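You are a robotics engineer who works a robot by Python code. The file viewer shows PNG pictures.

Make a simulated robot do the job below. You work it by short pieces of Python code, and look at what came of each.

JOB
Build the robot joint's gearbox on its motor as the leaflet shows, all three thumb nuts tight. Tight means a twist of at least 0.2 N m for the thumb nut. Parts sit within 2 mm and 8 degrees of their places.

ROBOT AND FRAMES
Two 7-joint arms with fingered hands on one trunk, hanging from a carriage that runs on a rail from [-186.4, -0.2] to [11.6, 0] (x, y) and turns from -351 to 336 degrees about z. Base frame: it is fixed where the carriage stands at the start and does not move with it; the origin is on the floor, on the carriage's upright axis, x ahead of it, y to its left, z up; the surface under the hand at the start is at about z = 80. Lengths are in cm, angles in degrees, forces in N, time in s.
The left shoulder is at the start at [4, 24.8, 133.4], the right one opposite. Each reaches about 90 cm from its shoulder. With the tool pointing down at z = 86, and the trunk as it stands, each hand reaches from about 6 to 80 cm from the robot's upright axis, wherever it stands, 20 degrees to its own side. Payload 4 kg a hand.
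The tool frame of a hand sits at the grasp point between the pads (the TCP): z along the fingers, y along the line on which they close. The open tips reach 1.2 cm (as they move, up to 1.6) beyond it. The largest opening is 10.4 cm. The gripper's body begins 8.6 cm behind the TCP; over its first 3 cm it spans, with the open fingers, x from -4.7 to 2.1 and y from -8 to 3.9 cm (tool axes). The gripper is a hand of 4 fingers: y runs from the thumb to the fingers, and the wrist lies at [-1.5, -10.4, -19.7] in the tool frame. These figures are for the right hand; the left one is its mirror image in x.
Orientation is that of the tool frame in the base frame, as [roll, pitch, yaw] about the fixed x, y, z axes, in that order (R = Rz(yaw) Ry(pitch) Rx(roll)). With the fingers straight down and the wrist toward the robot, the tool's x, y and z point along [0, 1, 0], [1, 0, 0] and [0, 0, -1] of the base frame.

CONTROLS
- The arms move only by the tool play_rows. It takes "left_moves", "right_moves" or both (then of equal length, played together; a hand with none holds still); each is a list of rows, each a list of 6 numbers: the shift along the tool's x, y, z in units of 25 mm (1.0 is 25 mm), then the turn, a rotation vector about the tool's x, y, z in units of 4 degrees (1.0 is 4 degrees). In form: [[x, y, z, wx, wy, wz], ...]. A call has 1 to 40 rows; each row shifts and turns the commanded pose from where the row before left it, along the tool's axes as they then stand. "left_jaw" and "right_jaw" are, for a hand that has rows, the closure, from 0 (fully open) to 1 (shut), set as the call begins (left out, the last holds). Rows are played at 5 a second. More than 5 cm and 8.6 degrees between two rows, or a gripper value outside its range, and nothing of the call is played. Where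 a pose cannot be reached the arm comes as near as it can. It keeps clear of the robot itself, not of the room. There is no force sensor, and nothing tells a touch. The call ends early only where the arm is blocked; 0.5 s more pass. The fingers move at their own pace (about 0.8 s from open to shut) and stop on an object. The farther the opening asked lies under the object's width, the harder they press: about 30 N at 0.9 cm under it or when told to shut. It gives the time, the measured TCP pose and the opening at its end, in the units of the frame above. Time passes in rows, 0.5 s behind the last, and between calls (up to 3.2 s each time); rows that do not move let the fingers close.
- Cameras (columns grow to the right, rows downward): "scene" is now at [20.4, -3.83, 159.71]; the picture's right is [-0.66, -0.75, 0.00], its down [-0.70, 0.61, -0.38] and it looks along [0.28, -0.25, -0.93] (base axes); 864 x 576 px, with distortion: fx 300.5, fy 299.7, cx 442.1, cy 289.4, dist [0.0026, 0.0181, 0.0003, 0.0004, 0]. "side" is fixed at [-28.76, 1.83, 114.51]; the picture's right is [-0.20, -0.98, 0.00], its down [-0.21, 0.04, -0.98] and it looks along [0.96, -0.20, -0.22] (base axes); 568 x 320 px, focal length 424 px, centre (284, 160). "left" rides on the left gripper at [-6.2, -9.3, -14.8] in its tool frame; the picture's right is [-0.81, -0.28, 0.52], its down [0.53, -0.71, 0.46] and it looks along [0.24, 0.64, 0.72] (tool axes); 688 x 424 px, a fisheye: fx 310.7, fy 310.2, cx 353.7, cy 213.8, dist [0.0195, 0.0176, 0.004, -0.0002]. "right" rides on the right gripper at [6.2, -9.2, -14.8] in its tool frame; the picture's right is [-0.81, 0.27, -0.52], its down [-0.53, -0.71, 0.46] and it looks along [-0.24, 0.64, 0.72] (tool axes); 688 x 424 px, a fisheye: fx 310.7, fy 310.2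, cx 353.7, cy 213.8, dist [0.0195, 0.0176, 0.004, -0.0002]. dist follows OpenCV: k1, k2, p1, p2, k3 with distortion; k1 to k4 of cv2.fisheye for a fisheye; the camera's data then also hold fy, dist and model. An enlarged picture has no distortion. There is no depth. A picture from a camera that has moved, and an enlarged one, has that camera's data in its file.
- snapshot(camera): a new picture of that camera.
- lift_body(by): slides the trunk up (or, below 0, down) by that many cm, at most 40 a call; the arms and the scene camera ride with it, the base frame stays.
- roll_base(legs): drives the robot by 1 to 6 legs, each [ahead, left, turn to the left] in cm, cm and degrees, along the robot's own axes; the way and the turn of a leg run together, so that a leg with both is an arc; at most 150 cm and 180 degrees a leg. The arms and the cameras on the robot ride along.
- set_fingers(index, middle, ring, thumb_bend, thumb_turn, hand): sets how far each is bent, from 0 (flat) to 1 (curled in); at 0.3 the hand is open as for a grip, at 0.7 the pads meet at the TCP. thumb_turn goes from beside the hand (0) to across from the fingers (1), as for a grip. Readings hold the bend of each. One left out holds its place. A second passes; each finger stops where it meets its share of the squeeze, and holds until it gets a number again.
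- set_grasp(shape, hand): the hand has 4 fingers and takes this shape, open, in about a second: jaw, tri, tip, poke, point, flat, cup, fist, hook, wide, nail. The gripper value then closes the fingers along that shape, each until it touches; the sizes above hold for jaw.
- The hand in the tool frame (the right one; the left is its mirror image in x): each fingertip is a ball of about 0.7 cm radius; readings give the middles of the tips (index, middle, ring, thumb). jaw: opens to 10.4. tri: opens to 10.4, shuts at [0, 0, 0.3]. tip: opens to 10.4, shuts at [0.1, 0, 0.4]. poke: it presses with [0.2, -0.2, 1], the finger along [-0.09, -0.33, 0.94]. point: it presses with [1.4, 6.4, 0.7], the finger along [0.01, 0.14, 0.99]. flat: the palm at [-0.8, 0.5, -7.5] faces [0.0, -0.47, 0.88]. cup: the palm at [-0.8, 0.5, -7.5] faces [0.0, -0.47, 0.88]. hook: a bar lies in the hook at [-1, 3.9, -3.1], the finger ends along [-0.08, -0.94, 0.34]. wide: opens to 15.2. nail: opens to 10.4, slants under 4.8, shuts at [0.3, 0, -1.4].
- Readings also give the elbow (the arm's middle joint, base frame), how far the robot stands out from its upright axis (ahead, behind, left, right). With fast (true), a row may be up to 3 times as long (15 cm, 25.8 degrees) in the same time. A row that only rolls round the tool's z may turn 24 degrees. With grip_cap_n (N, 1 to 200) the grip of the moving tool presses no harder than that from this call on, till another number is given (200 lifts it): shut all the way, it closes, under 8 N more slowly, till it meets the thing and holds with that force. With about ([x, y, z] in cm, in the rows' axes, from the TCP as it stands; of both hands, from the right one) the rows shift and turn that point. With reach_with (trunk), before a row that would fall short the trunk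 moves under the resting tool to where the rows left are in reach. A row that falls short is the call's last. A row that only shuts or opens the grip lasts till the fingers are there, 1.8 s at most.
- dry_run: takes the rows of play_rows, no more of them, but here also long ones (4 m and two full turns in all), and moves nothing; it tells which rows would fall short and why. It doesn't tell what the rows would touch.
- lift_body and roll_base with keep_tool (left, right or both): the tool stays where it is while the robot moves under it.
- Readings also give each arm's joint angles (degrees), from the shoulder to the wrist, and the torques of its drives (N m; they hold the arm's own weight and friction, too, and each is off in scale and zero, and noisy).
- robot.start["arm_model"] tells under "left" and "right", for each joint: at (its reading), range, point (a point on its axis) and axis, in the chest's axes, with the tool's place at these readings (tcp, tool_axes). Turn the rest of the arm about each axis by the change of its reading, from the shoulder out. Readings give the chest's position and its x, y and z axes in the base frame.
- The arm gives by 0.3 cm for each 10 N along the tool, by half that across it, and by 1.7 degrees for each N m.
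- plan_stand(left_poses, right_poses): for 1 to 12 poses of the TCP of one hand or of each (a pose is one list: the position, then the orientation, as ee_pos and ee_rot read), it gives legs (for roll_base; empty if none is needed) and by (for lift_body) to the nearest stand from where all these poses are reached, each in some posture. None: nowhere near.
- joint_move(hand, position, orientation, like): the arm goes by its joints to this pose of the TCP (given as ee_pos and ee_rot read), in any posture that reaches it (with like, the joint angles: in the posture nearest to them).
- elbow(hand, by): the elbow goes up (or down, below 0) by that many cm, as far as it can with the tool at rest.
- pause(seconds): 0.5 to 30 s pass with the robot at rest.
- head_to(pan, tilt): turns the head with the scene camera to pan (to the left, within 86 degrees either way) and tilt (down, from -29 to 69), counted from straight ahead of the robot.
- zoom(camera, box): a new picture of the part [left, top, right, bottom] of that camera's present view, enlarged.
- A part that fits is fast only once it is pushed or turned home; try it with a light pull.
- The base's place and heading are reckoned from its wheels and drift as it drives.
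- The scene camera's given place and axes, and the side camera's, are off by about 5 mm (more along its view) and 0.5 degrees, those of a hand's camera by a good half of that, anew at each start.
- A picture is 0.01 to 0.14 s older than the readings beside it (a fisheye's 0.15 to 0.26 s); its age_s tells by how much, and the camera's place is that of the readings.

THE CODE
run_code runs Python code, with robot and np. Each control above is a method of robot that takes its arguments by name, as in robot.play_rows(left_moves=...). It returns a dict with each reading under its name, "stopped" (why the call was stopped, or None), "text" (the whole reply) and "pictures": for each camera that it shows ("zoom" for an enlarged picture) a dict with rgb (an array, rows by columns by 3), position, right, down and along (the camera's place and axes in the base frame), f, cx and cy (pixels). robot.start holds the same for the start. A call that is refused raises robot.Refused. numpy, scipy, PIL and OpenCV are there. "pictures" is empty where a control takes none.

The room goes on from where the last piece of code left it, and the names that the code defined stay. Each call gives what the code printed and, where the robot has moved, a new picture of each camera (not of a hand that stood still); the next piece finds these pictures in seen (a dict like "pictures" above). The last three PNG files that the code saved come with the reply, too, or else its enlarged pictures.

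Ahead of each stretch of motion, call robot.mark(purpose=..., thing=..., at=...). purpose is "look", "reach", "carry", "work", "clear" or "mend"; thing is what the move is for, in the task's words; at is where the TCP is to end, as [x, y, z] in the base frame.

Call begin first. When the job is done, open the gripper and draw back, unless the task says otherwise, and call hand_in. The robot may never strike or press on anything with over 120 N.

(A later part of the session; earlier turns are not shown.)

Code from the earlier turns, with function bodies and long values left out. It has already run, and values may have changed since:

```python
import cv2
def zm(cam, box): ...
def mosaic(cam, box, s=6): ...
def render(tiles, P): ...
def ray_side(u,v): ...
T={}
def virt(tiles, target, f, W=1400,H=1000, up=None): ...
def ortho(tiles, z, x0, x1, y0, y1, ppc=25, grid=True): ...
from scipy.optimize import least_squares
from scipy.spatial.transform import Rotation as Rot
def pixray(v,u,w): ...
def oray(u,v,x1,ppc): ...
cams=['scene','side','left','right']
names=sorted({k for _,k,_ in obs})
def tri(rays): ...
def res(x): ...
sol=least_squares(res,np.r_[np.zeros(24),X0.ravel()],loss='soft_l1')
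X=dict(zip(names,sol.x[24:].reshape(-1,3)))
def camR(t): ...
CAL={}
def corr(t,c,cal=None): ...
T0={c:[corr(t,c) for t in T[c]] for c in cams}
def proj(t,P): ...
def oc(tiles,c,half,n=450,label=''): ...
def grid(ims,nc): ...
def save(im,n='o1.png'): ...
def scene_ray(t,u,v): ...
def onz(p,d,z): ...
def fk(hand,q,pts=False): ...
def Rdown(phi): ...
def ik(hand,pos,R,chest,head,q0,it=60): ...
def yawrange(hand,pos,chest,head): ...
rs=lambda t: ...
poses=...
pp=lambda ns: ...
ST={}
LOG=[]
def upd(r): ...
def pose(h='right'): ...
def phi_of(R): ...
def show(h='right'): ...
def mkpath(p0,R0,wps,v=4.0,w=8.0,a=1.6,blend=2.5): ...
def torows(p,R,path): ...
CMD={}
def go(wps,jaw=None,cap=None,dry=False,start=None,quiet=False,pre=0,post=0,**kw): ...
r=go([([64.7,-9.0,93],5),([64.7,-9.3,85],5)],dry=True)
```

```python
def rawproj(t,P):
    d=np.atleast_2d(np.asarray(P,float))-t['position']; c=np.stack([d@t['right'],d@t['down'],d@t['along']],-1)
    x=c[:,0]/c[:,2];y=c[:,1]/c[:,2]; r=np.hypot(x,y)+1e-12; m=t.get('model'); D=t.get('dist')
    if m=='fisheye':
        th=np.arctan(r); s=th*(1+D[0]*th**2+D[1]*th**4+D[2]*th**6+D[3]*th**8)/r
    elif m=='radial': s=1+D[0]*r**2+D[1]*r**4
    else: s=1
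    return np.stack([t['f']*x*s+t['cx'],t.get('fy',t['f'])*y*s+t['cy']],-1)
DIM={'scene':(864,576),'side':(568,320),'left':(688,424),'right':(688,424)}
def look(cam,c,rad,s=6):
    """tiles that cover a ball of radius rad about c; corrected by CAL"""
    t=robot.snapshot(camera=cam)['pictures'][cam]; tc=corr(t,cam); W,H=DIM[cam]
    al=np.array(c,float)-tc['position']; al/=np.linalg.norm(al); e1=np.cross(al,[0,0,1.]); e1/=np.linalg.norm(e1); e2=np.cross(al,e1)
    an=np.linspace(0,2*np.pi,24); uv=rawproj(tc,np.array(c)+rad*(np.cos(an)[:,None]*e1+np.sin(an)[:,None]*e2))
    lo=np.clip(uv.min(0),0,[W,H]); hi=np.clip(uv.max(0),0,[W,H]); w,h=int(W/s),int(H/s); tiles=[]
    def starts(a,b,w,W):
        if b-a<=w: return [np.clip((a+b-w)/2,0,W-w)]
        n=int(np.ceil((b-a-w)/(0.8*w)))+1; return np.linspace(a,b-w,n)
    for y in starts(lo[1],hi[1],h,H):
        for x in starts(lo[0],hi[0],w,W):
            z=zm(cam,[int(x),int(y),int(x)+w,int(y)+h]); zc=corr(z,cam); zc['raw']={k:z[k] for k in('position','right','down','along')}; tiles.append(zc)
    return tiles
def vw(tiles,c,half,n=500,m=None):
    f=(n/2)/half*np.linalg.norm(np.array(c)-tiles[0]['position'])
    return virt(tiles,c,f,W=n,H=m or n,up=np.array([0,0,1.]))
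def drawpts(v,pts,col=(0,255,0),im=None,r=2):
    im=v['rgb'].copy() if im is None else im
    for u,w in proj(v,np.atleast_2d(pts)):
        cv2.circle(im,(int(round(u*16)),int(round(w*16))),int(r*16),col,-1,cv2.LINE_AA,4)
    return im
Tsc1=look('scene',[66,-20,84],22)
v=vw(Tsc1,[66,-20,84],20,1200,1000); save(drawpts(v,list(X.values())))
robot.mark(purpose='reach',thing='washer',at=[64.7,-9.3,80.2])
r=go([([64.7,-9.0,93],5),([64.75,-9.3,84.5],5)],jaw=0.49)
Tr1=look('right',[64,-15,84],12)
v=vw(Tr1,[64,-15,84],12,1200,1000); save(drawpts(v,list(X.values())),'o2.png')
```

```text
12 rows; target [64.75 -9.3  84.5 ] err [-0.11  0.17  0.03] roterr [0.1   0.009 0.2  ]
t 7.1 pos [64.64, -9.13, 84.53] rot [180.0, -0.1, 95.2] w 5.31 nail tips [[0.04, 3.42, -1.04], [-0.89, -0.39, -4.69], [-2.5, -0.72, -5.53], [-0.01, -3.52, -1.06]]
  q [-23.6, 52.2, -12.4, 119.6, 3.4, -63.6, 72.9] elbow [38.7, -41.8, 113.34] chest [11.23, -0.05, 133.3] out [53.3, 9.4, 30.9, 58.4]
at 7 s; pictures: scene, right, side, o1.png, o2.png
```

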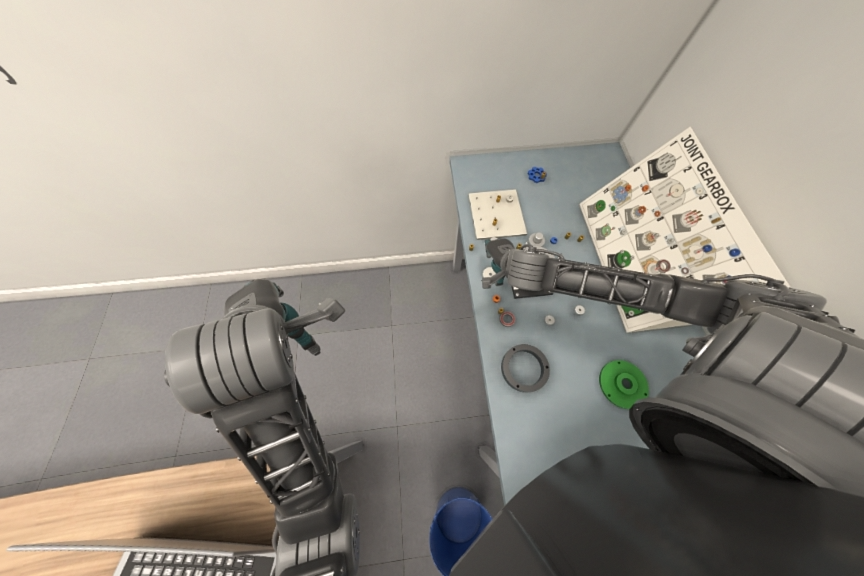

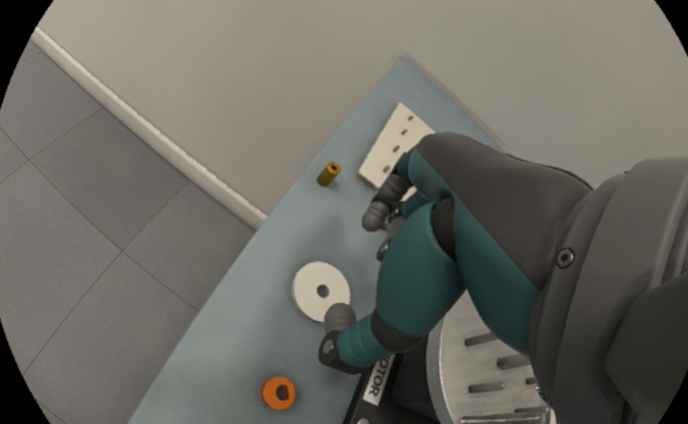

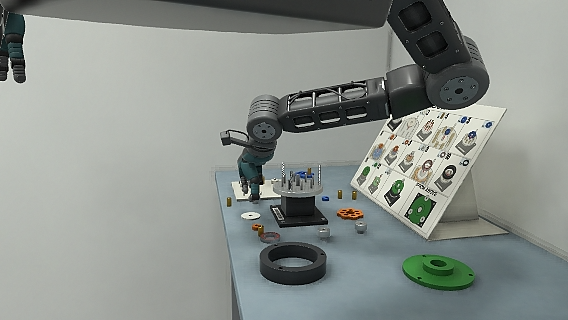

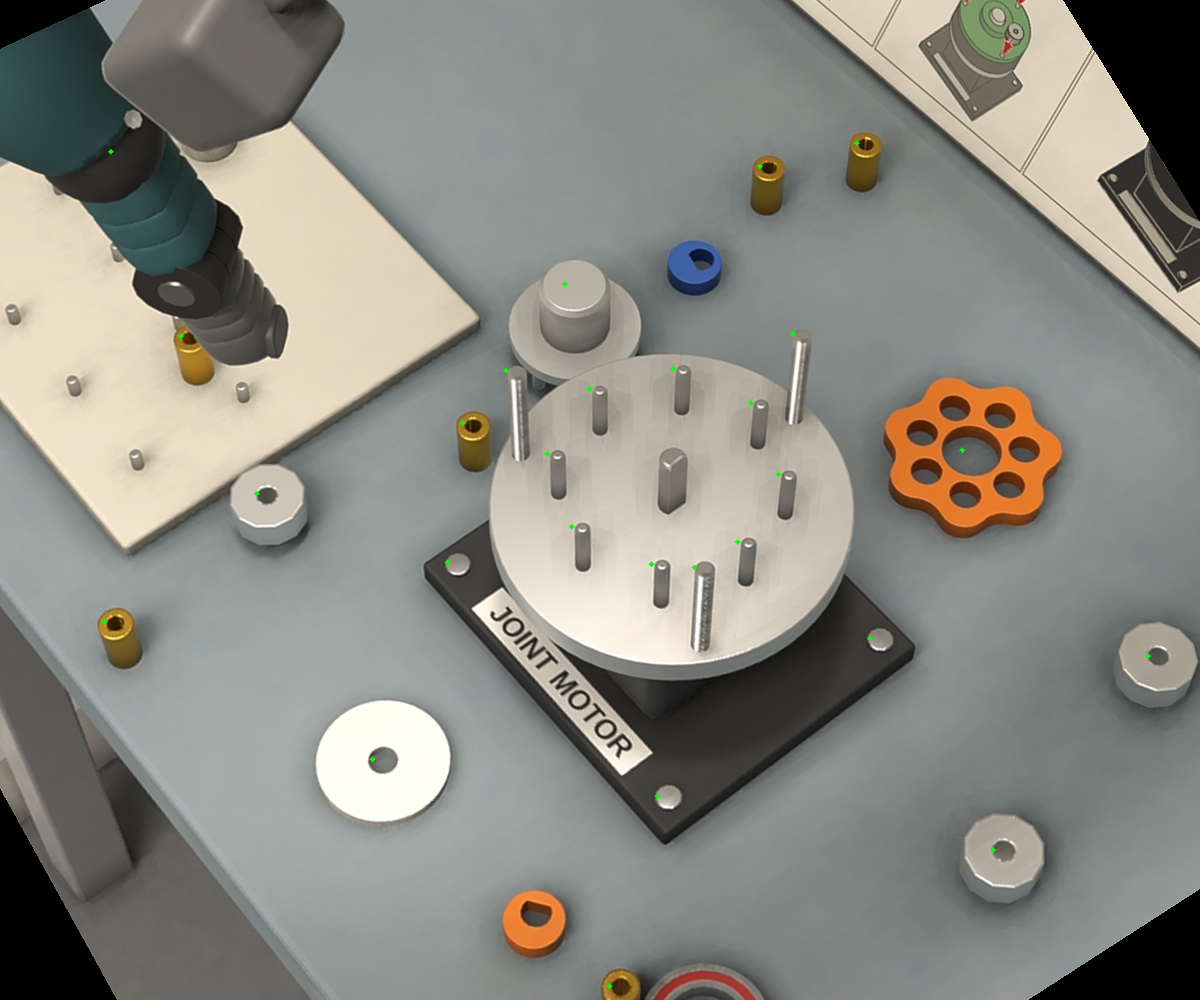

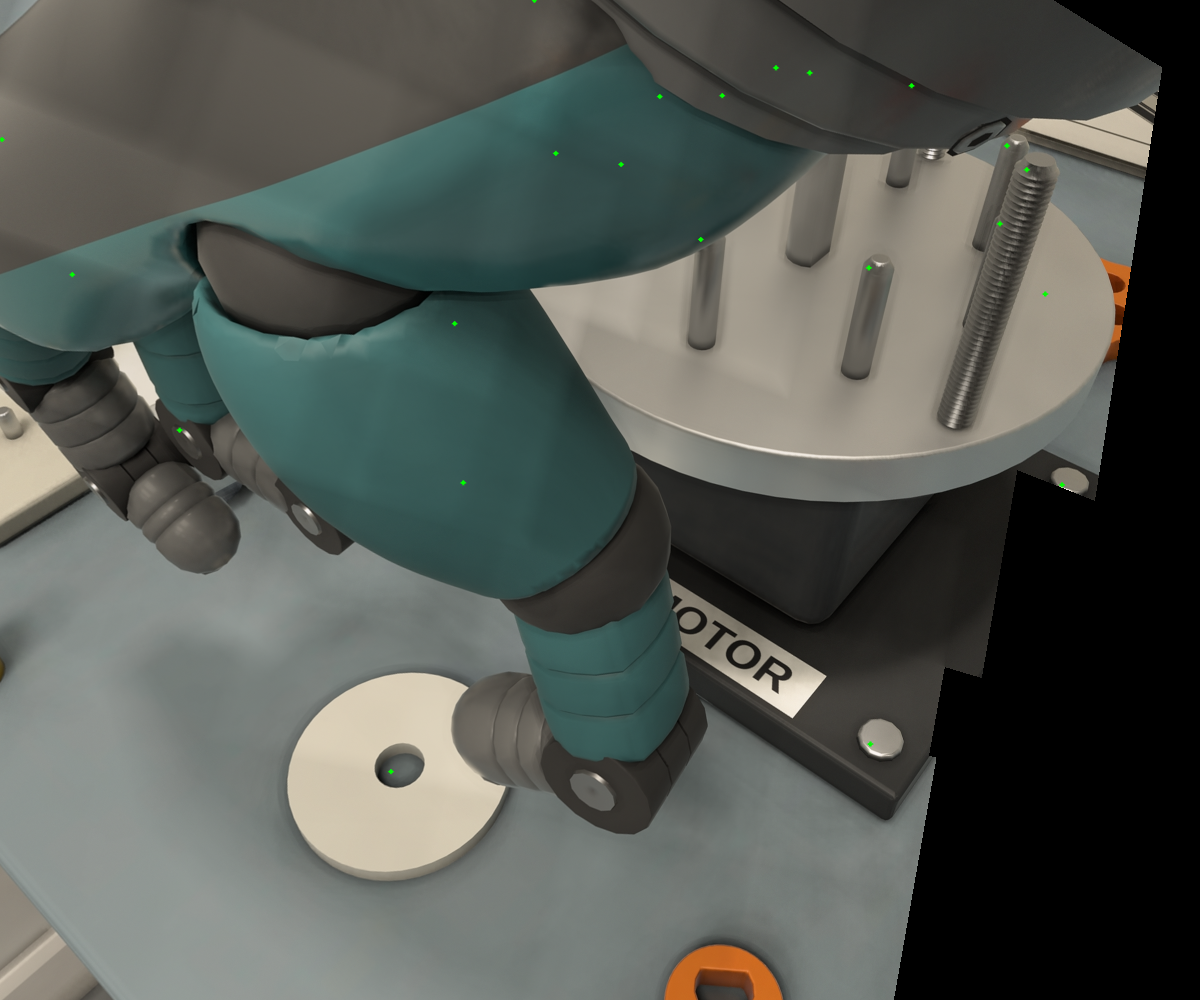

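```python
from scipy.ndimage import gaussian_filter, map_coordinates
def prep(v,sig=1.2):
    im=v['rgb'].astype(np.float32); valid=(im.sum(2)>0)
    im=np.sqrt(im*255)  # lift the darks a little
    v['gx']=np.stack([gaussian_filter(im[...,c],sig,order=(0,1)) for c in range(3)],-1)
    v['gy']=np.stack([gaussian_filter(im[...,c],sig,order=(1,0)) for c in range(3)],-1)
    ok=cv2.erode(valid.astype(np.uint8),np.ones((9,9)))>0
    r,g,b=[v['rgb'][...,c].astype(int) for c in range(3)]
    teal=((g-r>18)&(b-r>14)&(abs(g-b)<16)&(g<130)&(g>r*1.35))
    teal=cv2.dilate(cv2.morphologyEx(teal.astype(np.uint8),cv2.MORPH_OPEN,np.ones((9,9))),np.ones((11,11)))>0
    v['ok']=ok&~teal; return v
def edge(v,uv,n):
    u=uv[...,0].astype(np.float32);w=uv[...,1].astype(np.float32)
    gx=cv2.remap(v['gx'],u,w,cv2.INTER_LINEAR);gy=cv2.remap(v['gy'],u,w,cv2.INTER_LINEAR)
    a=np.linalg.norm(gx*n[...,0:1]+gy*n[...,1:2],axis=-1); b=np.linalg.norm(-gx*n[...,1:2]+gy*n[...,0:1],axis=-1)
    ok=cv2.remap(v['ok'].astype(np.uint8),u,w,cv2.INTER_NEAREST)
    return np.maximum(a-0.7*b,0)*ok
EZ=np.array([0,0,1.])
def basis(ax,c,cam):
    e1=cam-c; e1=e1-ax*(e1@ax); e1/=np.linalg.norm(e1); return e1,np.cross(ax,e1)
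def circ(c,r,cam,a0=-180,a1=180,ax=EZ,n=None):
    """circle; angles counted from the side that faces the camera"""
    c=np.asarray(c,float); e1,e2=basis(ax,c,cam); n=n or max(6,int((a1-a0)/6)); t=np.radians(np.linspace(a0,a1,n,endpoint=(a1-a0<360)))[:,None]
    return c+r*(np.cos(t)*e1+np.sin(t)*e2), -np.sin(t)*e1+np.cos(t)*e2
def sil(c,r,h0,h1,cam,ax=EZ,n=12,sides=(-1,1)):
    c=np.asarray(c,float); e1,e2=basis(ax,c,cam); D=(cam-c)@e1; co=r/D; si=np.sqrt(1-co*co); h=np.linspace(h0,h1,n)[:,None]
    P=np.vstack([c+r*(co*e1+s*si*e2)+h*ax for s in sides]); return P,np.tile(ax,(len(P),1))
def cat(*cs): return np.vstack([c[0] for c in cs]),np.vstack([c[1] for c in cs])
def moved(v,d,about=None):
    """view v with the camera shifted by d[:3] and turned by d[3:] (deg, world axes) about the point 'about'"""
    o=dict(v); R=Rot.from_rotvec(np.radians(d[3:6])).as_matrix() if len(d)>3 else np.eye(3); ab=v['position'] if about is None else np.asarray(about,float)
    o['position']=ab+R@(v['position']-ab)+d[:3]
    for k in('right','down','along'): o[k]=R@v[k]
    return o
def fit(fun,x0,sig,coarse=None,rads=(8,5,3,2),thr=0.8,verbose=True):
    """fun(x)-> list of (view, (P,T)); sig: prior sigmas"""
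    x0=np.array(x0,float); sig=np.array(sig,float); x=x0.copy()
    def uvn(x):
        o=[]
        for v,(P,Tt) in fun(x):
            uv=proj(v,P); t=proj(v,P+0.01*Tt)-uv; t/=np.linalg.norm(t,axis=1)[:,None]+1e-12; o.append((v,uv,np.stack([-t[:,1],t[:,0]],1)))
        return o
    offs=None
    if coarse:
        offs=[]
        for v,uv,n in uvn(x):
            g=np.arange(-coarse,coarse+1,1.5); G=np.stack(np.meshgrid(g,g),-1).reshape(-1,2)
            E=edge(v,uv[None]+G[:,None],np.broadcast_to(n,(len(G),)+n.shape)); s=np.minimum(E,5).mean(1); offs.append(G[s.argmax()])
    for it,rad in enumerate(rads):
        tg=[]
        for j,(v,uv,n) in enumerate(uvn(x)):
            if it==0 and offs is not None: uv=uv+offs[j]; rad=min(rad,4)
            s=np.arange(-rad-1,rad+1.01,0.25); E=edge(v,uv[:,None]+s[None,:,None]*n[:,None],np.broadcast_to(n[:,None],(len(n),len(s),2)))
            pk=(E[:,1:-1]>=E[:,:-2])&(E[:,1:-1]>=E[:,2:]); sc=np.where(pk,E[:,1:-1]*np.exp(-0.5*(s[1:-1]/rad)**2),0); k=sc.argmax(1)+1; e=E[np.arange(len(k)),k]*(sc.max(1)>0)
            w=np.sqrt(np.clip(e/4,0,1))*(e>thr); tg.append((uv+s[k][:,None]*n,n,w))
        def rs(x):
            o=[]
            for (v,(P,Tt)),(t,n,w) in zip(fun(x),tg):
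                r=((proj(v,P)-t)*n).sum(1); c=max(0.8,rad/3); o.append(0.5*w*np.sign(r)*c*np.sqrt(np.log1p((r/c)**2)))
            return np.concatenate(o+[(x-x0)/sig])
        so=least_squares(rs,x,x_scale=sig,diff_step=None,max_nfev=25); x=so.x
    st=[]
    for (v,(P,Tt)),(t,n,w) in zip(fun(x),tg):
        r=((proj(v,P)-t)*n).sum(1); good=(w>0)&(abs(r)<1.5); st.append('%d/%d %.2fpx'%(good.sum(),len(r),np.sqrt(np.mean(r[good]**2)) if good.any() else 9))
    try: sd=np.sqrt(np.diag(np.linalg.inv(so.jac.T@so.jac)))
    except: sd=x*0
    if verbose: print('fit',x,'sd',sd,st)
    return x
def over(fun,x,r=0.8,col=(0,255,0)):
    out=[];ids={}
    for v,(P,Tt) in fun(x):
        k=id(v['rgb'])
        if k not in ids: ids[k]=len(out); out.append(v['rgb'].copy())
        drawpts(v,P,col,out[ids[k]],r)
    return out
# motor model
def motor(cam,m,pins=range(8),studs=range(3),shaft=True):
    cx,cy,zp,th,Rp,Rs,Rpl=m[:7]; cs=[circ([cx,cy,zp-0.03],Rpl-0.02,cam,100,260,n=60),circ([cx,cy,zp-1.0],Rpl,cam,-80,80,n=60)]
    for i in pins:
        a=np.radians(th+45*i); c=np.array([cx+Rp*np.cos(a),cy+Rp*np.sin(a),zp]); cs+=[sil(c,0.25,0.1,2.0,cam,n=10),circ(c,0.25,cam,-70,70,n=8)]
    for i in studs:
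        a=np.radians(th+30+120*i); c=np.array([cx+Rs*np.cos(a),cy+Rs*np.sin(a),zp]); cs+=[sil(c,0.29,0.2,4.4,cam,n=12)]
    return cat(*cs)
MC=np.array([63.16,-20.19,87.3])
V0={c:prep(vw(T0[c],MC+[0,0,1],7.5,700)) for c in cams}
def f(x): return [(moved(V0[c],np.r_[x[7+3*i:10+3*i]]),motor(V0[c]['position'],x)) for i,c in enumerate(cams)]
xm=fit(f,[63.16,-20.19,87.3,0,3.61,5.18,5.8]+[0]*12,[.2,.2,.2,1,.1,.1,.1]+[0.02]*12,rads=(5,3,2,2))
save(grid(over(f,xm),2))
```

```text
fit [ 63.147 -20.184  87.326   0.118   3.618   5.175   5.829  -0.004   0.001   0.001  -0.002   0.001   0.004   0.004  -0.002  -0.01    0.001   0.001   0.004] sd [0.021 0.012 0.023 0.032 0.003 0.006 0.005 0.014 0.011 0.018 0.019 0.011 0.018 0.014 0.013 0.016 0.014 0.012 0.017] ['377/416 0.59px', '349/416 0.61px', '388/416 0.60px', '371/416 0.58px']
at 7 s; pictures: o1.png
```

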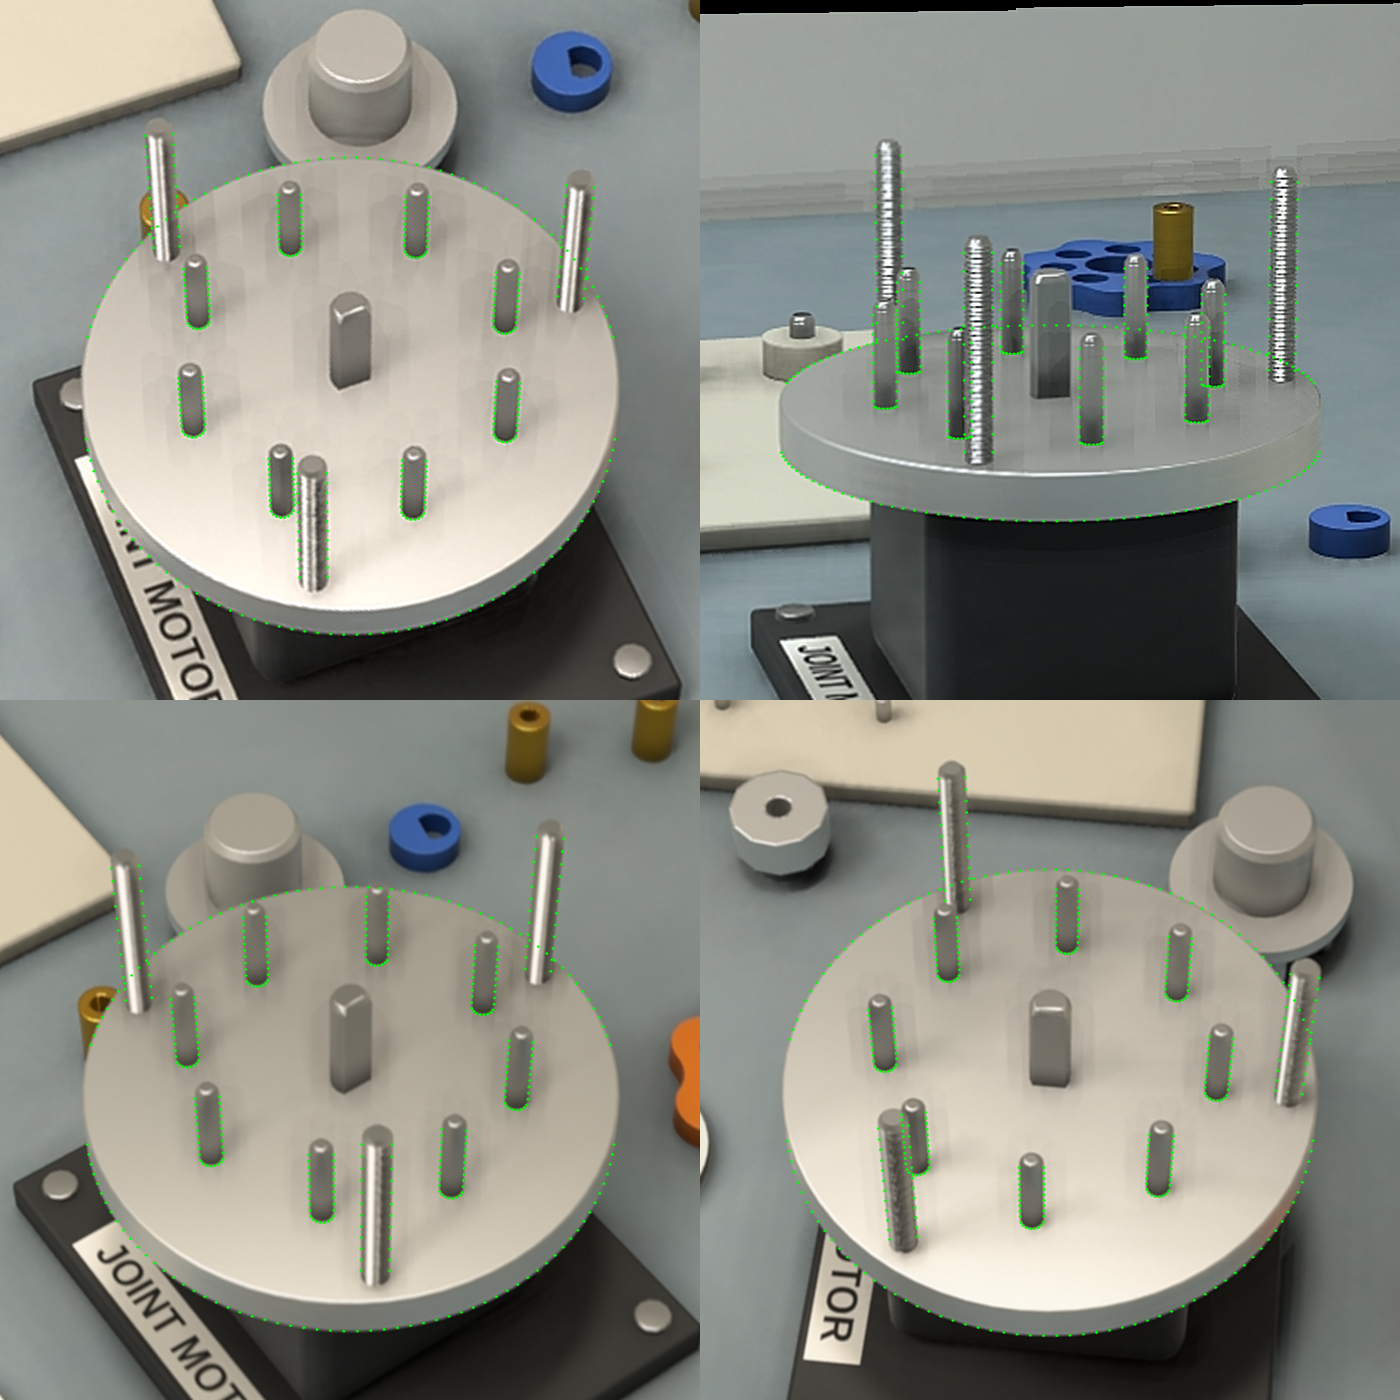

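```python
def res2(x):
    Xx=x[24:].reshape(-1,3); g=lambda n:Xx[names.index(n)]
    d=np.mean([np.linalg.norm(g('p%d'%a)-g('p%d'%(a+180))) for a in (0,45,90,135)])
    return np.r_[res(x),(d-D0*0.995)/0.0005]
D0=np.mean([np.linalg.norm(X['p%d'%a]-X['p%d'%(a+180)]) for a in (0,45,90,135)])
sol2=least_squares(res2,sol.x,loss='soft_l1'); BA0=sol2.x[:24].reshape(4,6).copy(); print(BA0[:,:3],np.degrees(BA0[:,3:]))
Xold=X; X=dict(zip(names,sol2.x[24:].reshape(-1,3)))
for i,c in enumerate(cams):
    Rc=camR(T[c][0]); CAL[c]=np.r_[Rc.T@BA0[i,:3],Rc.T@BA0[i,3:]]
T0={c:[corr(t,c) for t in T[c]] for c in cams}
def recorr(tiles,cam): 
    out=[]
    for t in tiles:
        o=dict(t); o.update(t['raw']); o=corr(o,cam); out.append(o)
    return out
Tsc1=recorr(Tsc1,'scene'); Tr1=recorr(Tr1,'right')
MC=np.mean([X['p%d'%a] for a in range(0,360,45)],0)-[0,0,2.27]
V0={c:prep(vw(T0[c],MC+[0,0,1],7.5,700)) for c in cams}
def f(x): return [(moved(V0[c],np.r_[x[7+3*i:10+3*i]]),motor(V0[c]['position'],x)) for i,c in enumerate(cams)]
xm=fit(f,list(MC)+[0,3.6,5.15,5.8]+[0]*12,[.2,.2,.2,1,.1,.1,.1]+[0.02]*12,rads=(5,3,2,2)); MM=xm[:7].copy(); MC=MM[:3].copy()
def cyl(c,r,h,cam,ax=EZ,ri=None,ch=0.0):
    """c: middle of the top face"""
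    c=np.asarray(c,float); cs=[circ(c-ch*ax*0.5,r-ch*0.3,cam,100,260,ax,n=int(20+10*r)),circ(c-h*ax+ch*ax*0.5,r-ch*0.3,cam,-75,75,ax,n=int(20+10*r))]
    if h>0.7: cs.append(sil(c,r,-h+0.1,-0.1,cam,ax,n=int(8*h)))
    if ri: cs.append(circ(c,ri,cam,ax=ax,n=int(20+15*ri)))
    return cat(*cs)
def fitcyl(name,c,r,h,ri,cs=cams,ch=0.0):
    Vs=[prep(vw(T0[k],np.array(c)-[0,0,h/2],max(r,h/2)*1.5,int(np.clip(max(r,h/2)*130,150,700)))) for k in cs]
    fn=lambda x:[(v,cyl(x[:3],x[3],x[4],v['position'],ri=x[5] if ri else None,ch=ch)) for v in Vs]
    print(name,end=' '); x=fit(fn,list(c)+[r,h,ri or 0],[.3,.3,.3,.1,.2,.1],coarse=9,rads=(4,3,2,2)); return x
PW={}
sh=X['washer']-Xold['washer']; print('shift',sh)
for n in ['Re','Ra','Rb','Rbn']: PW[n]=fitcyl(n,X[n],0.6,2.1,0.3,ch=0.05)
PW['Rbe']=fitcyl('Rbe',X['Rbe'],0.6,2.1,0.3,ch=0.05)
for n in ['Rbf','Rd']: PW[n]=fitcyl(n,X[n],0.6,2.1,0.3,ch=0.05)
PW['washer']=fitcyl('washer',X['washer'],2.2,0.4,0.49)
PW['bcam']=fitcyl('bcam',np.array([73.66,-30.25,80.65])+X['Ra']-Xold['Ra'],1.0,0.9,None)
PW['ocam']=fitcyl('ocam',np.array([57.02,-9.6,80.65])+X['Rbe']-Xold['Rbe'],1.0,0.9,None)
PW['bearing']=fitcyl('bearing',np.array([50.84,-11.55,80.8])+X['Rbe']-Xold['Rbe'],2.05,1.0,1.27)
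PW['ring']=fitcyl('ring',(X['rh1']+X['rh2']+X['rh3'])/3,5.8,2.55,4.4)
for n in ['N1','N2','N3']: PW[n]=fitcyl(n,X[n],1.28,1.3,0.3,ch=0.05)
print({n:X[n] for n in ['od','hub','sA','p0','ch1']})
```

```text
[[ 0.256  0.238 -0.635]
 [ 0.035 -0.008  0.072]
 [ 0.035 -0.107  0.042]
 [-0.128  0.037  0.041]] [[-0.008  0.647 -0.11 ]
 [-0.253  0.017  0.247]
 [ 0.164 -0.061 -0.026]
 [-0.078 -0.109  0.054]]
fit [ 62.952 -20.137  87.497   0.105   3.603   5.152   5.799  -0.002  -0.      0.003  -0.001   0.001   0.004   0.002  -0.     -0.01    0.001  -0.      0.003] sd [0.021 0.012 0.023 0.032 0.003 0.006 0.005 0.014 0.011 0.018 0.019 0.011 0.018 0.014 0.013 0.016 0.014 0.012 0.017] ['379/416 0.61px', '343/416 0.61px', '389/416 0.61px', '372/416 0.57px']
shift [-0.21  -0.     0.206]
Re Traceback (most recent call last):
  File "code18", line 34, in <module>
    for n in ['Re','Ra','Rb','Rbn']: PW[n]=fitcyl(n,X[n],0.6,2.1,0.3,ch=0.05)
                                           ~~~~~~^^^^^^^^^^^^^^^^^^^^^^^^^^^^
  File "code18", line 31, in fitcyl
    print(name,end=' '); x=fit(fn,list(c)+[r,h,ri or 0],[.3,.3,.3,.1,.2,.1],coarse=9,rads=(4,3,2,2)); return x
                           ~~~^^^^^^^^^^^^^^^^^^^^^^^^^^^^^^^^^^^^^^^^^^^^^^^^^^^^^^^^^^^^^^^^^^^^^^
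  File "code17", line 62, in fit
    so=least_squares(rs,x,x_scale=sig,diff_step=None,max_nfev=25); x=so.x
  File "code17", line 60, in rs
    r=((proj(v,P)-t)*n).sum(1); c=max(0.8,rad/3); o.append(0.5*w*np.sign(r)*c*np.sqrt(np.log1p((r/c)**2)))
        ~~~~~~~~~^~
ValueError: operands could not be broadcast together with shapes (107,2) (108,2)
at 7 s; pictures: none, as the robot has not moved
```

```python
def cyl(c,r,h,cam,ax=EZ,ri=None,ch=0.0,n=36,ns=10):
    c=np.asarray(c,float); cs=[circ(c-ch*ax*0.5,r-ch*0.3,cam,100,260,ax,n=n),circ(c-h*ax+ch*ax*0.5,r-ch*0.3,cam,-75,75,ax,n=n)]
    if ns: cs.append(sil(c,r,-h+0.1,-0.1,cam,ax,n=ns))
    if ri: cs.append(circ(c,ri,cam,ax=ax,n=n))
    return cat(*cs)
def fitcyl(name,c,r,h,ri,cs=cams,ch=0.0,TT=None):
    TT=TT or T0
    Vs=[prep(vw(TT[k],np.array(c)-[0,0,h/2],max(r,h/2)*1.5,int(np.clip(max(r,h/2)*130,150,700)))) for k in cs]
    fn=lambda x:[(v,cyl(x[:3],x[3],x[4],v['position'],ri=x[5] if ri else None,ch=ch,ns=int(h*6))) for v in Vs]
    print(name,end=' '); x=fit(fn,list(c)+[r,h,ri or 0],[.3,.3,.3,.1,.2,.1],coarse=9,rads=(4,3,2,2)); return x
for n in ['Re','Ra','Rb','Rbn','Rbe','Rbf','Rd']: PW[n]=fitcyl(n,X[n],0.6,2.1,0.3,ch=0.05)
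PW['washer']=fitcyl('washer',X['washer'],2.2,0.4,0.49)
PW['bcam']=fitcyl('bcam',np.array([73.66,-30.25,80.65])+X['Ra']-Xold['Ra'],1.0,0.9,None)
PW['ocam']=fitcyl('ocam',np.array([57.02,-9.6,80.65])+X['Rbe']-Xold['Rbe'],1.0,0.9,None)
PW['bearing']=fitcyl('bearing',np.array([50.84,-11.55,80.8])+X['Rbe']-Xold['Rbe'],2.05,1.0,1.27)
PW['ring']=fitcyl('ring',(X['rh1']+X['rh2']+X['rh3'])/3,5.8,2.55,4.4)
for n in ['N1','N2','N3']: PW[n]=fitcyl(n,X[n],1.28,1.3,0.3,ch=0.05)
print({n:X[n] for n in ['od','hub','sA','p0','ch1']})
```

```text
Re fit [73.419 -4.967 82.1    0.596  2.138  0.266] sd [0.008 0.003 0.009 0.004 0.011 0.005] ['132/132 0.61px', '111/132 0.56px', '129/132 0.58px', '126/132 0.55px']
Ra fit [ 74.331 -34.417  82.096   0.594   2.13    0.264] sd [0.008 0.005 0.008 0.004 0.01  0.006] ['127/132 0.60px', '124/132 0.48px', '116/132 0.49px', '128/132 0.51px']
Rb fit [ 72.903 -37.937  82.101   0.588   2.139   0.267] sd [0.008 0.005 0.009 0.004 0.01  0.006] ['122/132 0.65px', '115/132 0.55px', '117/132 0.51px', '130/132 0.56px']
Rbn fit [ 80.896 -13.198  82.89    0.595   2.126   0.262] sd [0.009 0.003 0.009 0.004 0.01  0.006] ['132/132 0.45px', '116/132 0.64px', '129/132 0.69px', '124/132 0.47px']
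Rbe fit [ 53.022 -10.006  82.098   0.61    2.113   0.273] sd [0.006 0.004 0.009 0.004 0.017 0.005] ['120/132 0.65px', '92/132 0.67px', '112/132 0.59px', '107/132 0.55px']
Rbf fit [ 89.346 -15.869  82.906   0.589   2.144   0.265] sd [0.01  0.004 0.008 0.004 0.01  0.007] ['127/132 0.45px', '116/132 0.51px', '124/132 0.70px', '118/132 0.59px']
Rd fit [ 96.944 -31.983  82.878   0.572   2.119   0.251] sd [0.014 0.006 0.012 0.006 0.011 0.006] ['116/132 0.61px', '77/132 0.82px', '93/132 0.82px', '108/132 0.67px']
washer fit [64.542 -9.302 80.385  2.206  0.395  0.481] sd [0.007 0.004 0.009 0.005 0.013 0.005] ['104/112 0.35px', '110/112 0.55px', '103/112 0.37px', '106/112 0.41px']
bcam fit [ 73.481 -30.17   80.769   0.977   0.753   0.   ] sd [0.009 0.005 0.011 0.005 0.014 0.1  ] ['79/82 0.44px', '82/82 0.46px', '80/82 0.64px', '82/82 0.52px']
ocam fit [56.878 -9.616 80.766  0.988  0.748  0.   ] sd [0.007 0.004 0.011 0.004 0.017 0.1  ] ['81/82 0.50px', '59/82 0.70px', '81/82 0.41px', '81/82 0.35px']
bearing fit [ 50.771 -11.556  80.794   2.056   0.797   1.271] sd [0.005 0.004 0.01  0.004 0.015 0.005] ['120/120 0.50px', '106/120 0.64px', '115/120 0.39px', '120/120 0.38px']
ring fit [ 37.48  -13.305  82.524   5.797   2.481   4.385] sd [0.005 0.004 0.01  0.004 0.017 0.005] ['132/138 0.56px', '124/138 0.66px', '133/138 0.61px', '92/138 0.60px']
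N1 fit [ 74.343 -11.774  82.099   1.288   1.236   0.323] sd [0.009 0.004 0.01  0.006 0.013 0.006] ['108/122 0.65px', '109/122 0.62px', '111/122 0.63px', '109/122 0.69px']
N2 fit [ 48.912 -22.284  82.119   1.257   1.254   0.35 ] sd [0.006 0.005 0.012 0.005 0.016 0.006] ['105/122 0.71px', '103/122 0.72px', '109/122 0.57px', '98/122 0.76px']
N3 fit [ 50.772 -31.01   82.13    1.257   1.266   0.335] sd [0.006 0.006 0.011 0.005 0.015 0.006] ['112/122 0.70px', '103/122 0.67px', '113/122 0.63px', '102/122 0.73px']
{'od': array([ 61.046, -32.443,  80.788]), 'hub': array([ 73.334, -24.459,  84.391]), 'sA': array([ 67.43 , -17.563,  92.162]), 'p0': array([ 66.56 , -20.135,  89.759]), 'ch1': array([ 36.305, -37.578,  80.77 ])}
at 7 s; pictures: none, as the robot has not moved
```

```python
ZT=79.98
def worldcyl(n,cam):
    x=PW[n]; return cyl(x[:3],x[3],x[4],cam,ri=x[5] if x[5]>0 else None,ch=0.05 if n[0] in 'RN' else 0,ns=int(x[4]*6))
def tipsW(p=None,R=None):
    if p is None: p,R=pose()
    return np.array(ST['right_fingertips'])@R.T+p
Tr1=look('right',[64,-13,82],14)
Vs=[(prep(vw(Tr1,MC,7,900)),lambda cam:motor(cam,MM))]+[(prep(vw(Tr1,PW[n][:3],PW[n][3]+1.5,400)),(lambda cam,n=n:worldcyl(n,cam))) for n in ['washer','ocam','Re']]
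p,R=pose()
fn=lambda x:[(moved(v,x,p),g(v['position']+x[:3])) for v,g in Vs]
x=fit(fn,[0,0,0,0,0,0],[.3,.3,.3,.4,.4,.4],coarse=30,rads=(4,4,3,2,2))
print('TCP in world',p+x[:3])
ims=over(fn,x)
Vs1=[(prep(vw(Tsc1,MC,7,500)),lambda cam:motor(cam,MM))]+[(prep(vw(Tsc1,PW[n][:3],PW[n][3]+1.2,200)),(lambda cam,n=n:worldcyl(n,cam))) for n in ['washer','ocam','Re','Ra','Rb','N2','N3','bcam']]
fn1=lambda x:[(moved(v,x,MC),g(v['position'])) for v,g in Vs1]
xs1=fit(fn1,[0]*6,[.3,.3,.3,.4,.4,.4],coarse=20,rads=(4,4,3,2,2))
Tsc1w=[moved(t,xs1,MC) for t in Tsc1]
PW['Rh']=fitcyl('Rh',[72.25,-19.0,82.1],0.6,2.1,0.27,cs=['a','b'],TT={'a':Tsc1w,'b':T0['left']},ch=0.05)
Ts=look('side',p,8); vs=vw(Ts,p+[0,-2,1],8,900)
tw=tipsW()+x[:3]
vh=moved(vw(Tr1,p,6,900),x,p); im=drawpts(vh,tw,(255,0,0))
ims2=drawpts(vs,tw,(255,0,0))
for t,r_ in zip(tw[[0,3]],(0.7,0.8)):
    for vv,ii in((vh,im),(vs,ims2)):
        ax=vv['position']-t; ax/=np.linalg.norm(ax); drawpts(vv,circ(t,r_,t+[0.1,0,5],ax=ax)[0],(255,0,0),ii,0.8)
save(np.hstack([im,ims2]))
```

```text
fit [-0.054  0.12   0.066 -0.016  0.012  0.058] sd [0.003 0.005 0.007 0.058 0.05  0.027] ['183/416 0.48px', '98/112 0.66px', '78/80 0.72px', '107/132 0.74px']
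TCP in world [64.586 -9.01  84.596]
fit [ 0.134  0.218  0.072  0.074 -0.094 -0.026] sd [0.007 0.006 0.017 0.021 0.026 0.01 ] ['397/416 0.49px', '99/112 0.37px', '80/80 0.37px', '123/132 0.73px', '132/132 0.55px', '132/132 0.57px', '111/122 0.76px', '108/122 0.70px', '79/80 0.43px']
Rh fit [ 72.202 -19.004  82.056   0.605   2.131   0.273] sd [0.035 0.021 0.053 0.007 0.032 0.007] ['119/132 0.49px', '66/132 0.49px']
at 7 s; pictures: o1.png
```

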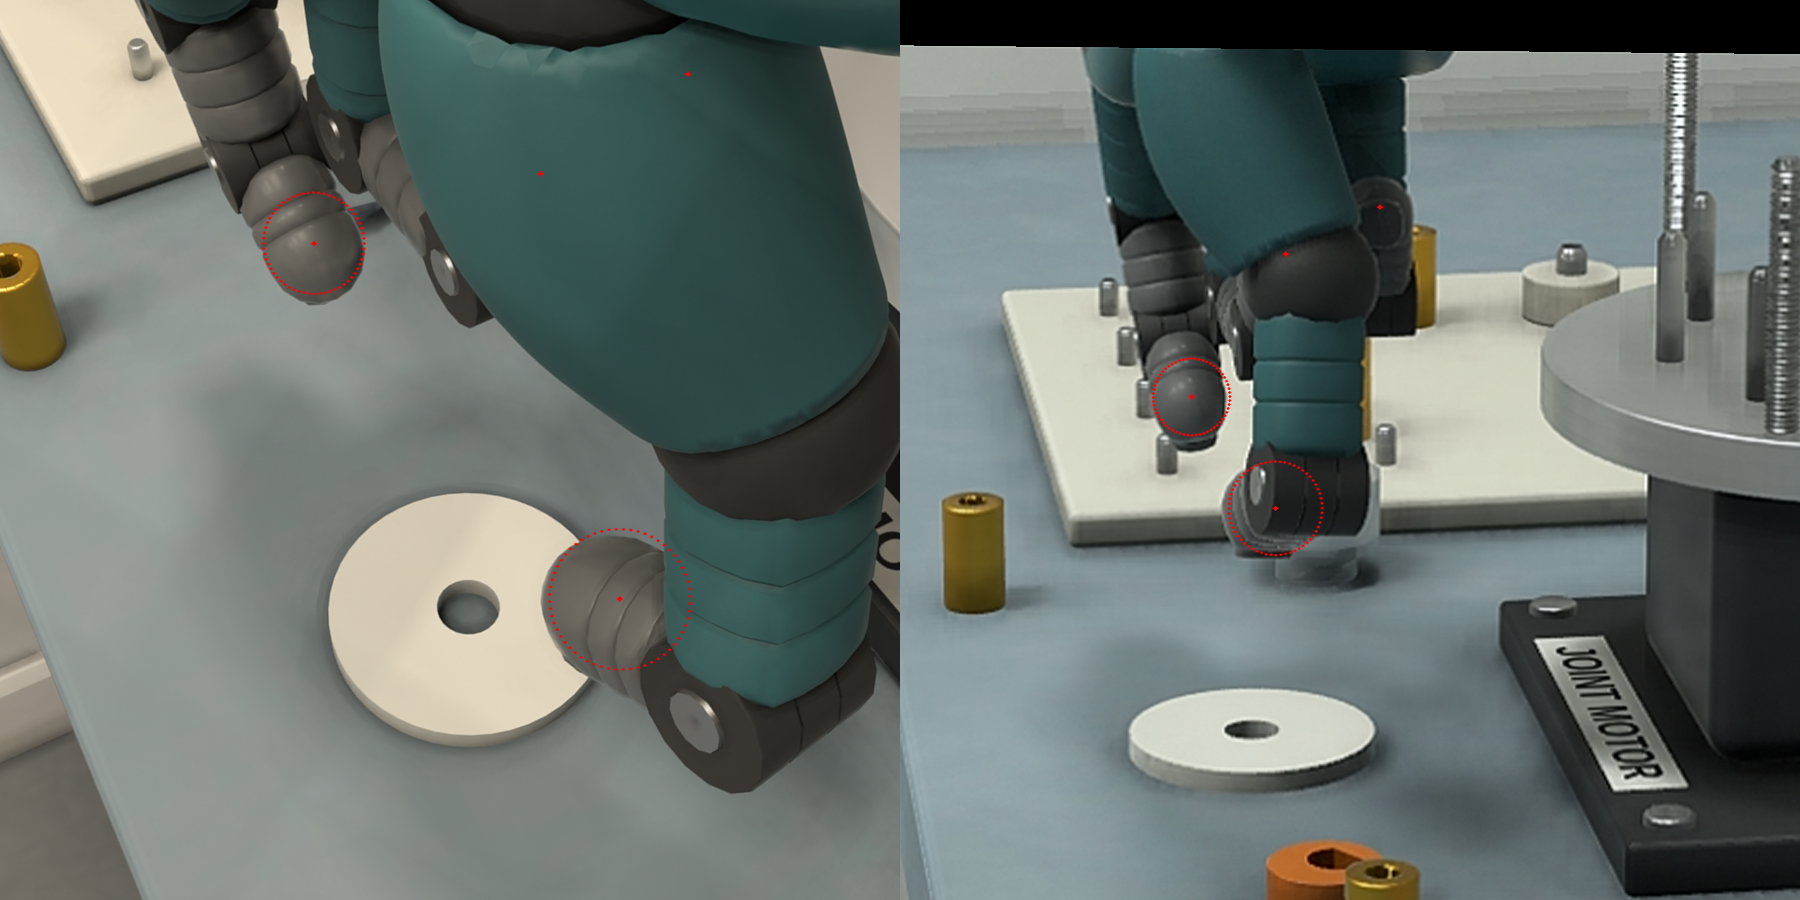

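```python
kn=tri([(vh['position'],pixray(vh,694,719)),(vs['position'],pixray(vs,358,487))]); p,R=pose(); print('knuckle cap in tool',R.T@(kn-p-x[:3]))
PNP=[]
def sync(x):
    p,R=pose(); pw=p+x[:3]; Rw=Rot.from_rotvec(np.radians(x[3:6])).as_matrix()@R if len(x)>3 else R
    if 'p' in CMD: print('sync: world TCP',pw,'phi %.2f'%phi_of(Rw),'tilt',np.degrees(Rot.from_matrix(Rw@Rdown(phi_of(Rw)).T).as_rotvec())[:2],'minus planned',pw-CMD['p'])
    PNP.append(dict(read=(p,R),world=(pw,Rw),cmd=(CMD['p'].copy(),CMD['R'].copy()),q=ST['right_joint angles'],t=ST['clock']))
    CMD['p'],CMD['R']=pw,Rw
def gw(wps,**kw): return go(wps,start=(CMD['p'],CMD['R']),**kw)
def grip(j,cap=None,n=1):
    a={} if cap is None else {'grip_cap_n':cap}
    r=upd(robot.play_rows(right_moves=[[0]*6]*n,right_jaw=float(j),**a)); show(); return r
sync(x)
W=PW['washer']
r=gw([([W[0],W[1],81.5],12,2.0),([W[0],W[1],79.76],12,0.8)])
def quick(c,half=5,n=700,cams_=('right','side'),dx=None):
    out=[]
    for cam in cams_:
        tl=look(cam,c,half*1.2); out.append(vw(tl,c,half,n))
    return out
Tr=look('right',[64,-10,80],10)
Vs=[(prep(vw(Tr,PW[n][:3],PW[n][3]+1.5,400)),(lambda cam,n=n:worldcyl(n,cam))) for n in ['washer','ocam','Re']]
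p,R=pose(); fn=lambda x:[(moved(v,x,p),g(v['position']+x[:3])) for v,g in Vs]
x=fit(fn,[-0.05,0.12,0.06,0,0,0],[.15,.15,.15,.1,.1,.1],coarse=20,rads=(4,4,3,2,2)); print(p+x[:3])
vs=vw(look('side',p,7),p+[0,0,1.5],6,800); vh=vw(Tr,p,7,800)
save(np.hstack([vh['rgb'],vs['rgb']]))
```

```text
knuckle cap in tool [ 0.698 -5.485 -2.092]
sync: world TCP [64.586 -9.01  84.596] phi 5.26 tilt [0.084 0.021] minus planned [-0.164  0.29   0.096]
5 rows; target [64.542 -9.302 79.76 ] err [ 0.078 -0.268 -0.06 ] roterr [-0.   0.  -0.2]
t 8.4 pos [64.62, -9.57, 79.7] rot [-180.0, 0.0, 101.8] w 5.29 nail tips [[0.03, 3.32, -1.14], [-0.89, -0.39, -4.69], [-2.5, -0.72, -5.53], [-0.01, -3.52, -1.06]]
  q [-22.5, 51.5, -16.8, 111.9, 1.3, -52.8, 70.0] elbow [38.38, -41.13, 113.01] chest [11.33, -0.12, 133.46] out [53.3, 9.4, 30.9, 57.9]
fit [ 0.005  0.155  0.32   0.033 -0.07   0.081] sd [0.008 0.005 0.014 0.09  0.075 0.033] ['87/112 0.69px', '80/80 0.62px', '91/132 0.76px']
[64.625 -9.415 80.02 ]
at 8 s; pictures: scene, right, side, o1.png
```

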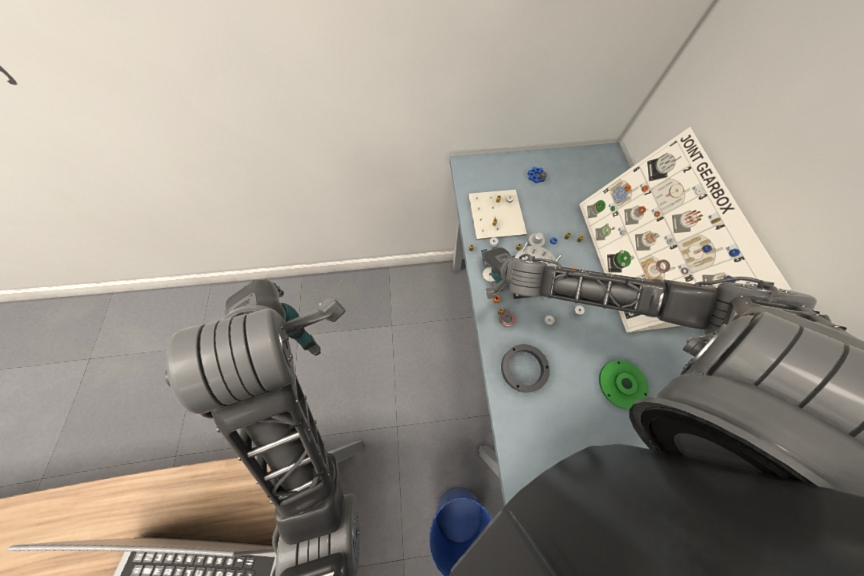

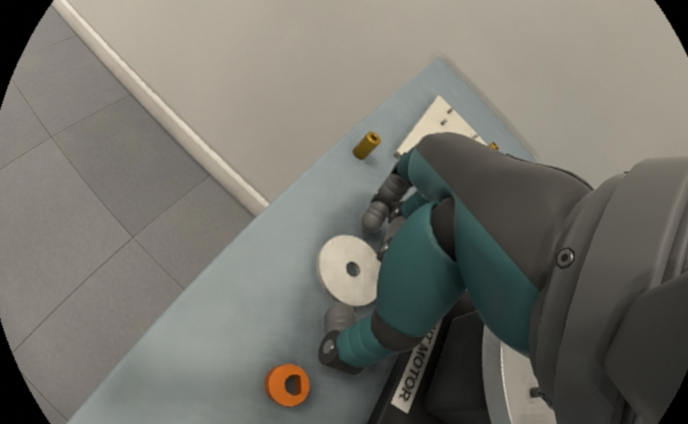

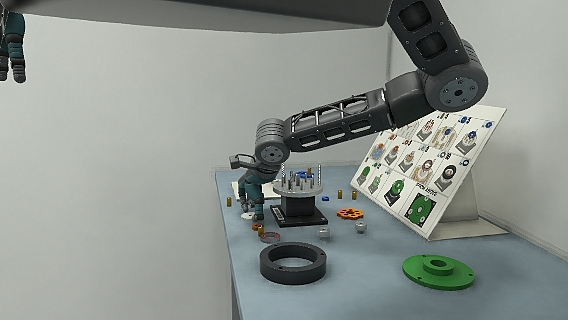

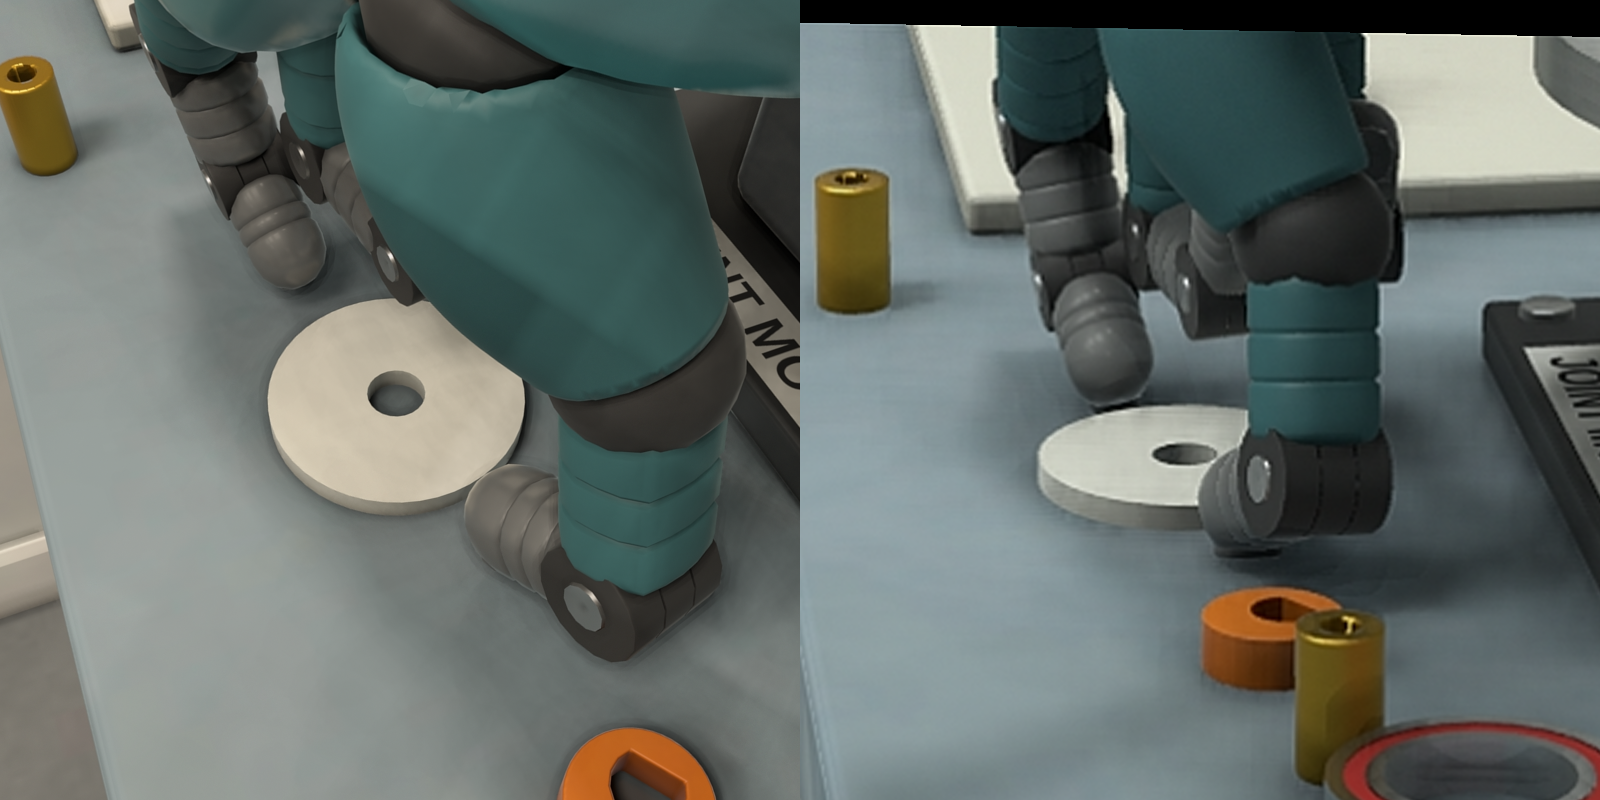

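```python
r=robot.snapshot(camera='right'); print(r['text'], r['pictures']['right']['position'], Tr[0]['raw']['position'], r['pictures']['right']['age_s'])
Tr=look('right',[64,-10,80],10)
Vs=[(prep(vw(Tr,PW[n][:3],PW[n][3]+1.5,400)),(lambda cam,n=n:worldcyl(n,cam))) for n in ['washer','ocam','Re']]
p,R=pose(); fn=lambda x:[(moved(v,x,p),g(v['position']+x[:3])) for v,g in Vs]
x=fit(fn,[-0.05,0.12,0.06,0,0,0],[.15,.15,.15,.1,.1,.1],coarse=20,rads=(4,4,3,2,2)); print(p+x[:3])
vs2=vw(look('side',p,7),p+[0,0,1.5],6,800)
knt=np.array([0.698,-5.485,-2.092])
print(proj(vs2,p+x[:3]+R@knt),proj(vs2,CMD['p']+R@knt))
save(np.hstack(over(fn,x)+[vs2['rgb'][300:700,260:660]]))
```

```text
taken [54.29 -5.32 94.62] [54.29 -5.32 94.62] 0.211
fit [ 0.005  0.155  0.32   0.035 -0.068  0.078] sd [0.007 0.005 0.014 0.09  0.075 0.033] ['85/112 0.66px', '80/80 0.61px', '88/132 0.72px']
[64.625 -9.415 80.02 ]
[466.852 467.505] [459.675 487.071]
at 8 s; pictures: o1.png
```

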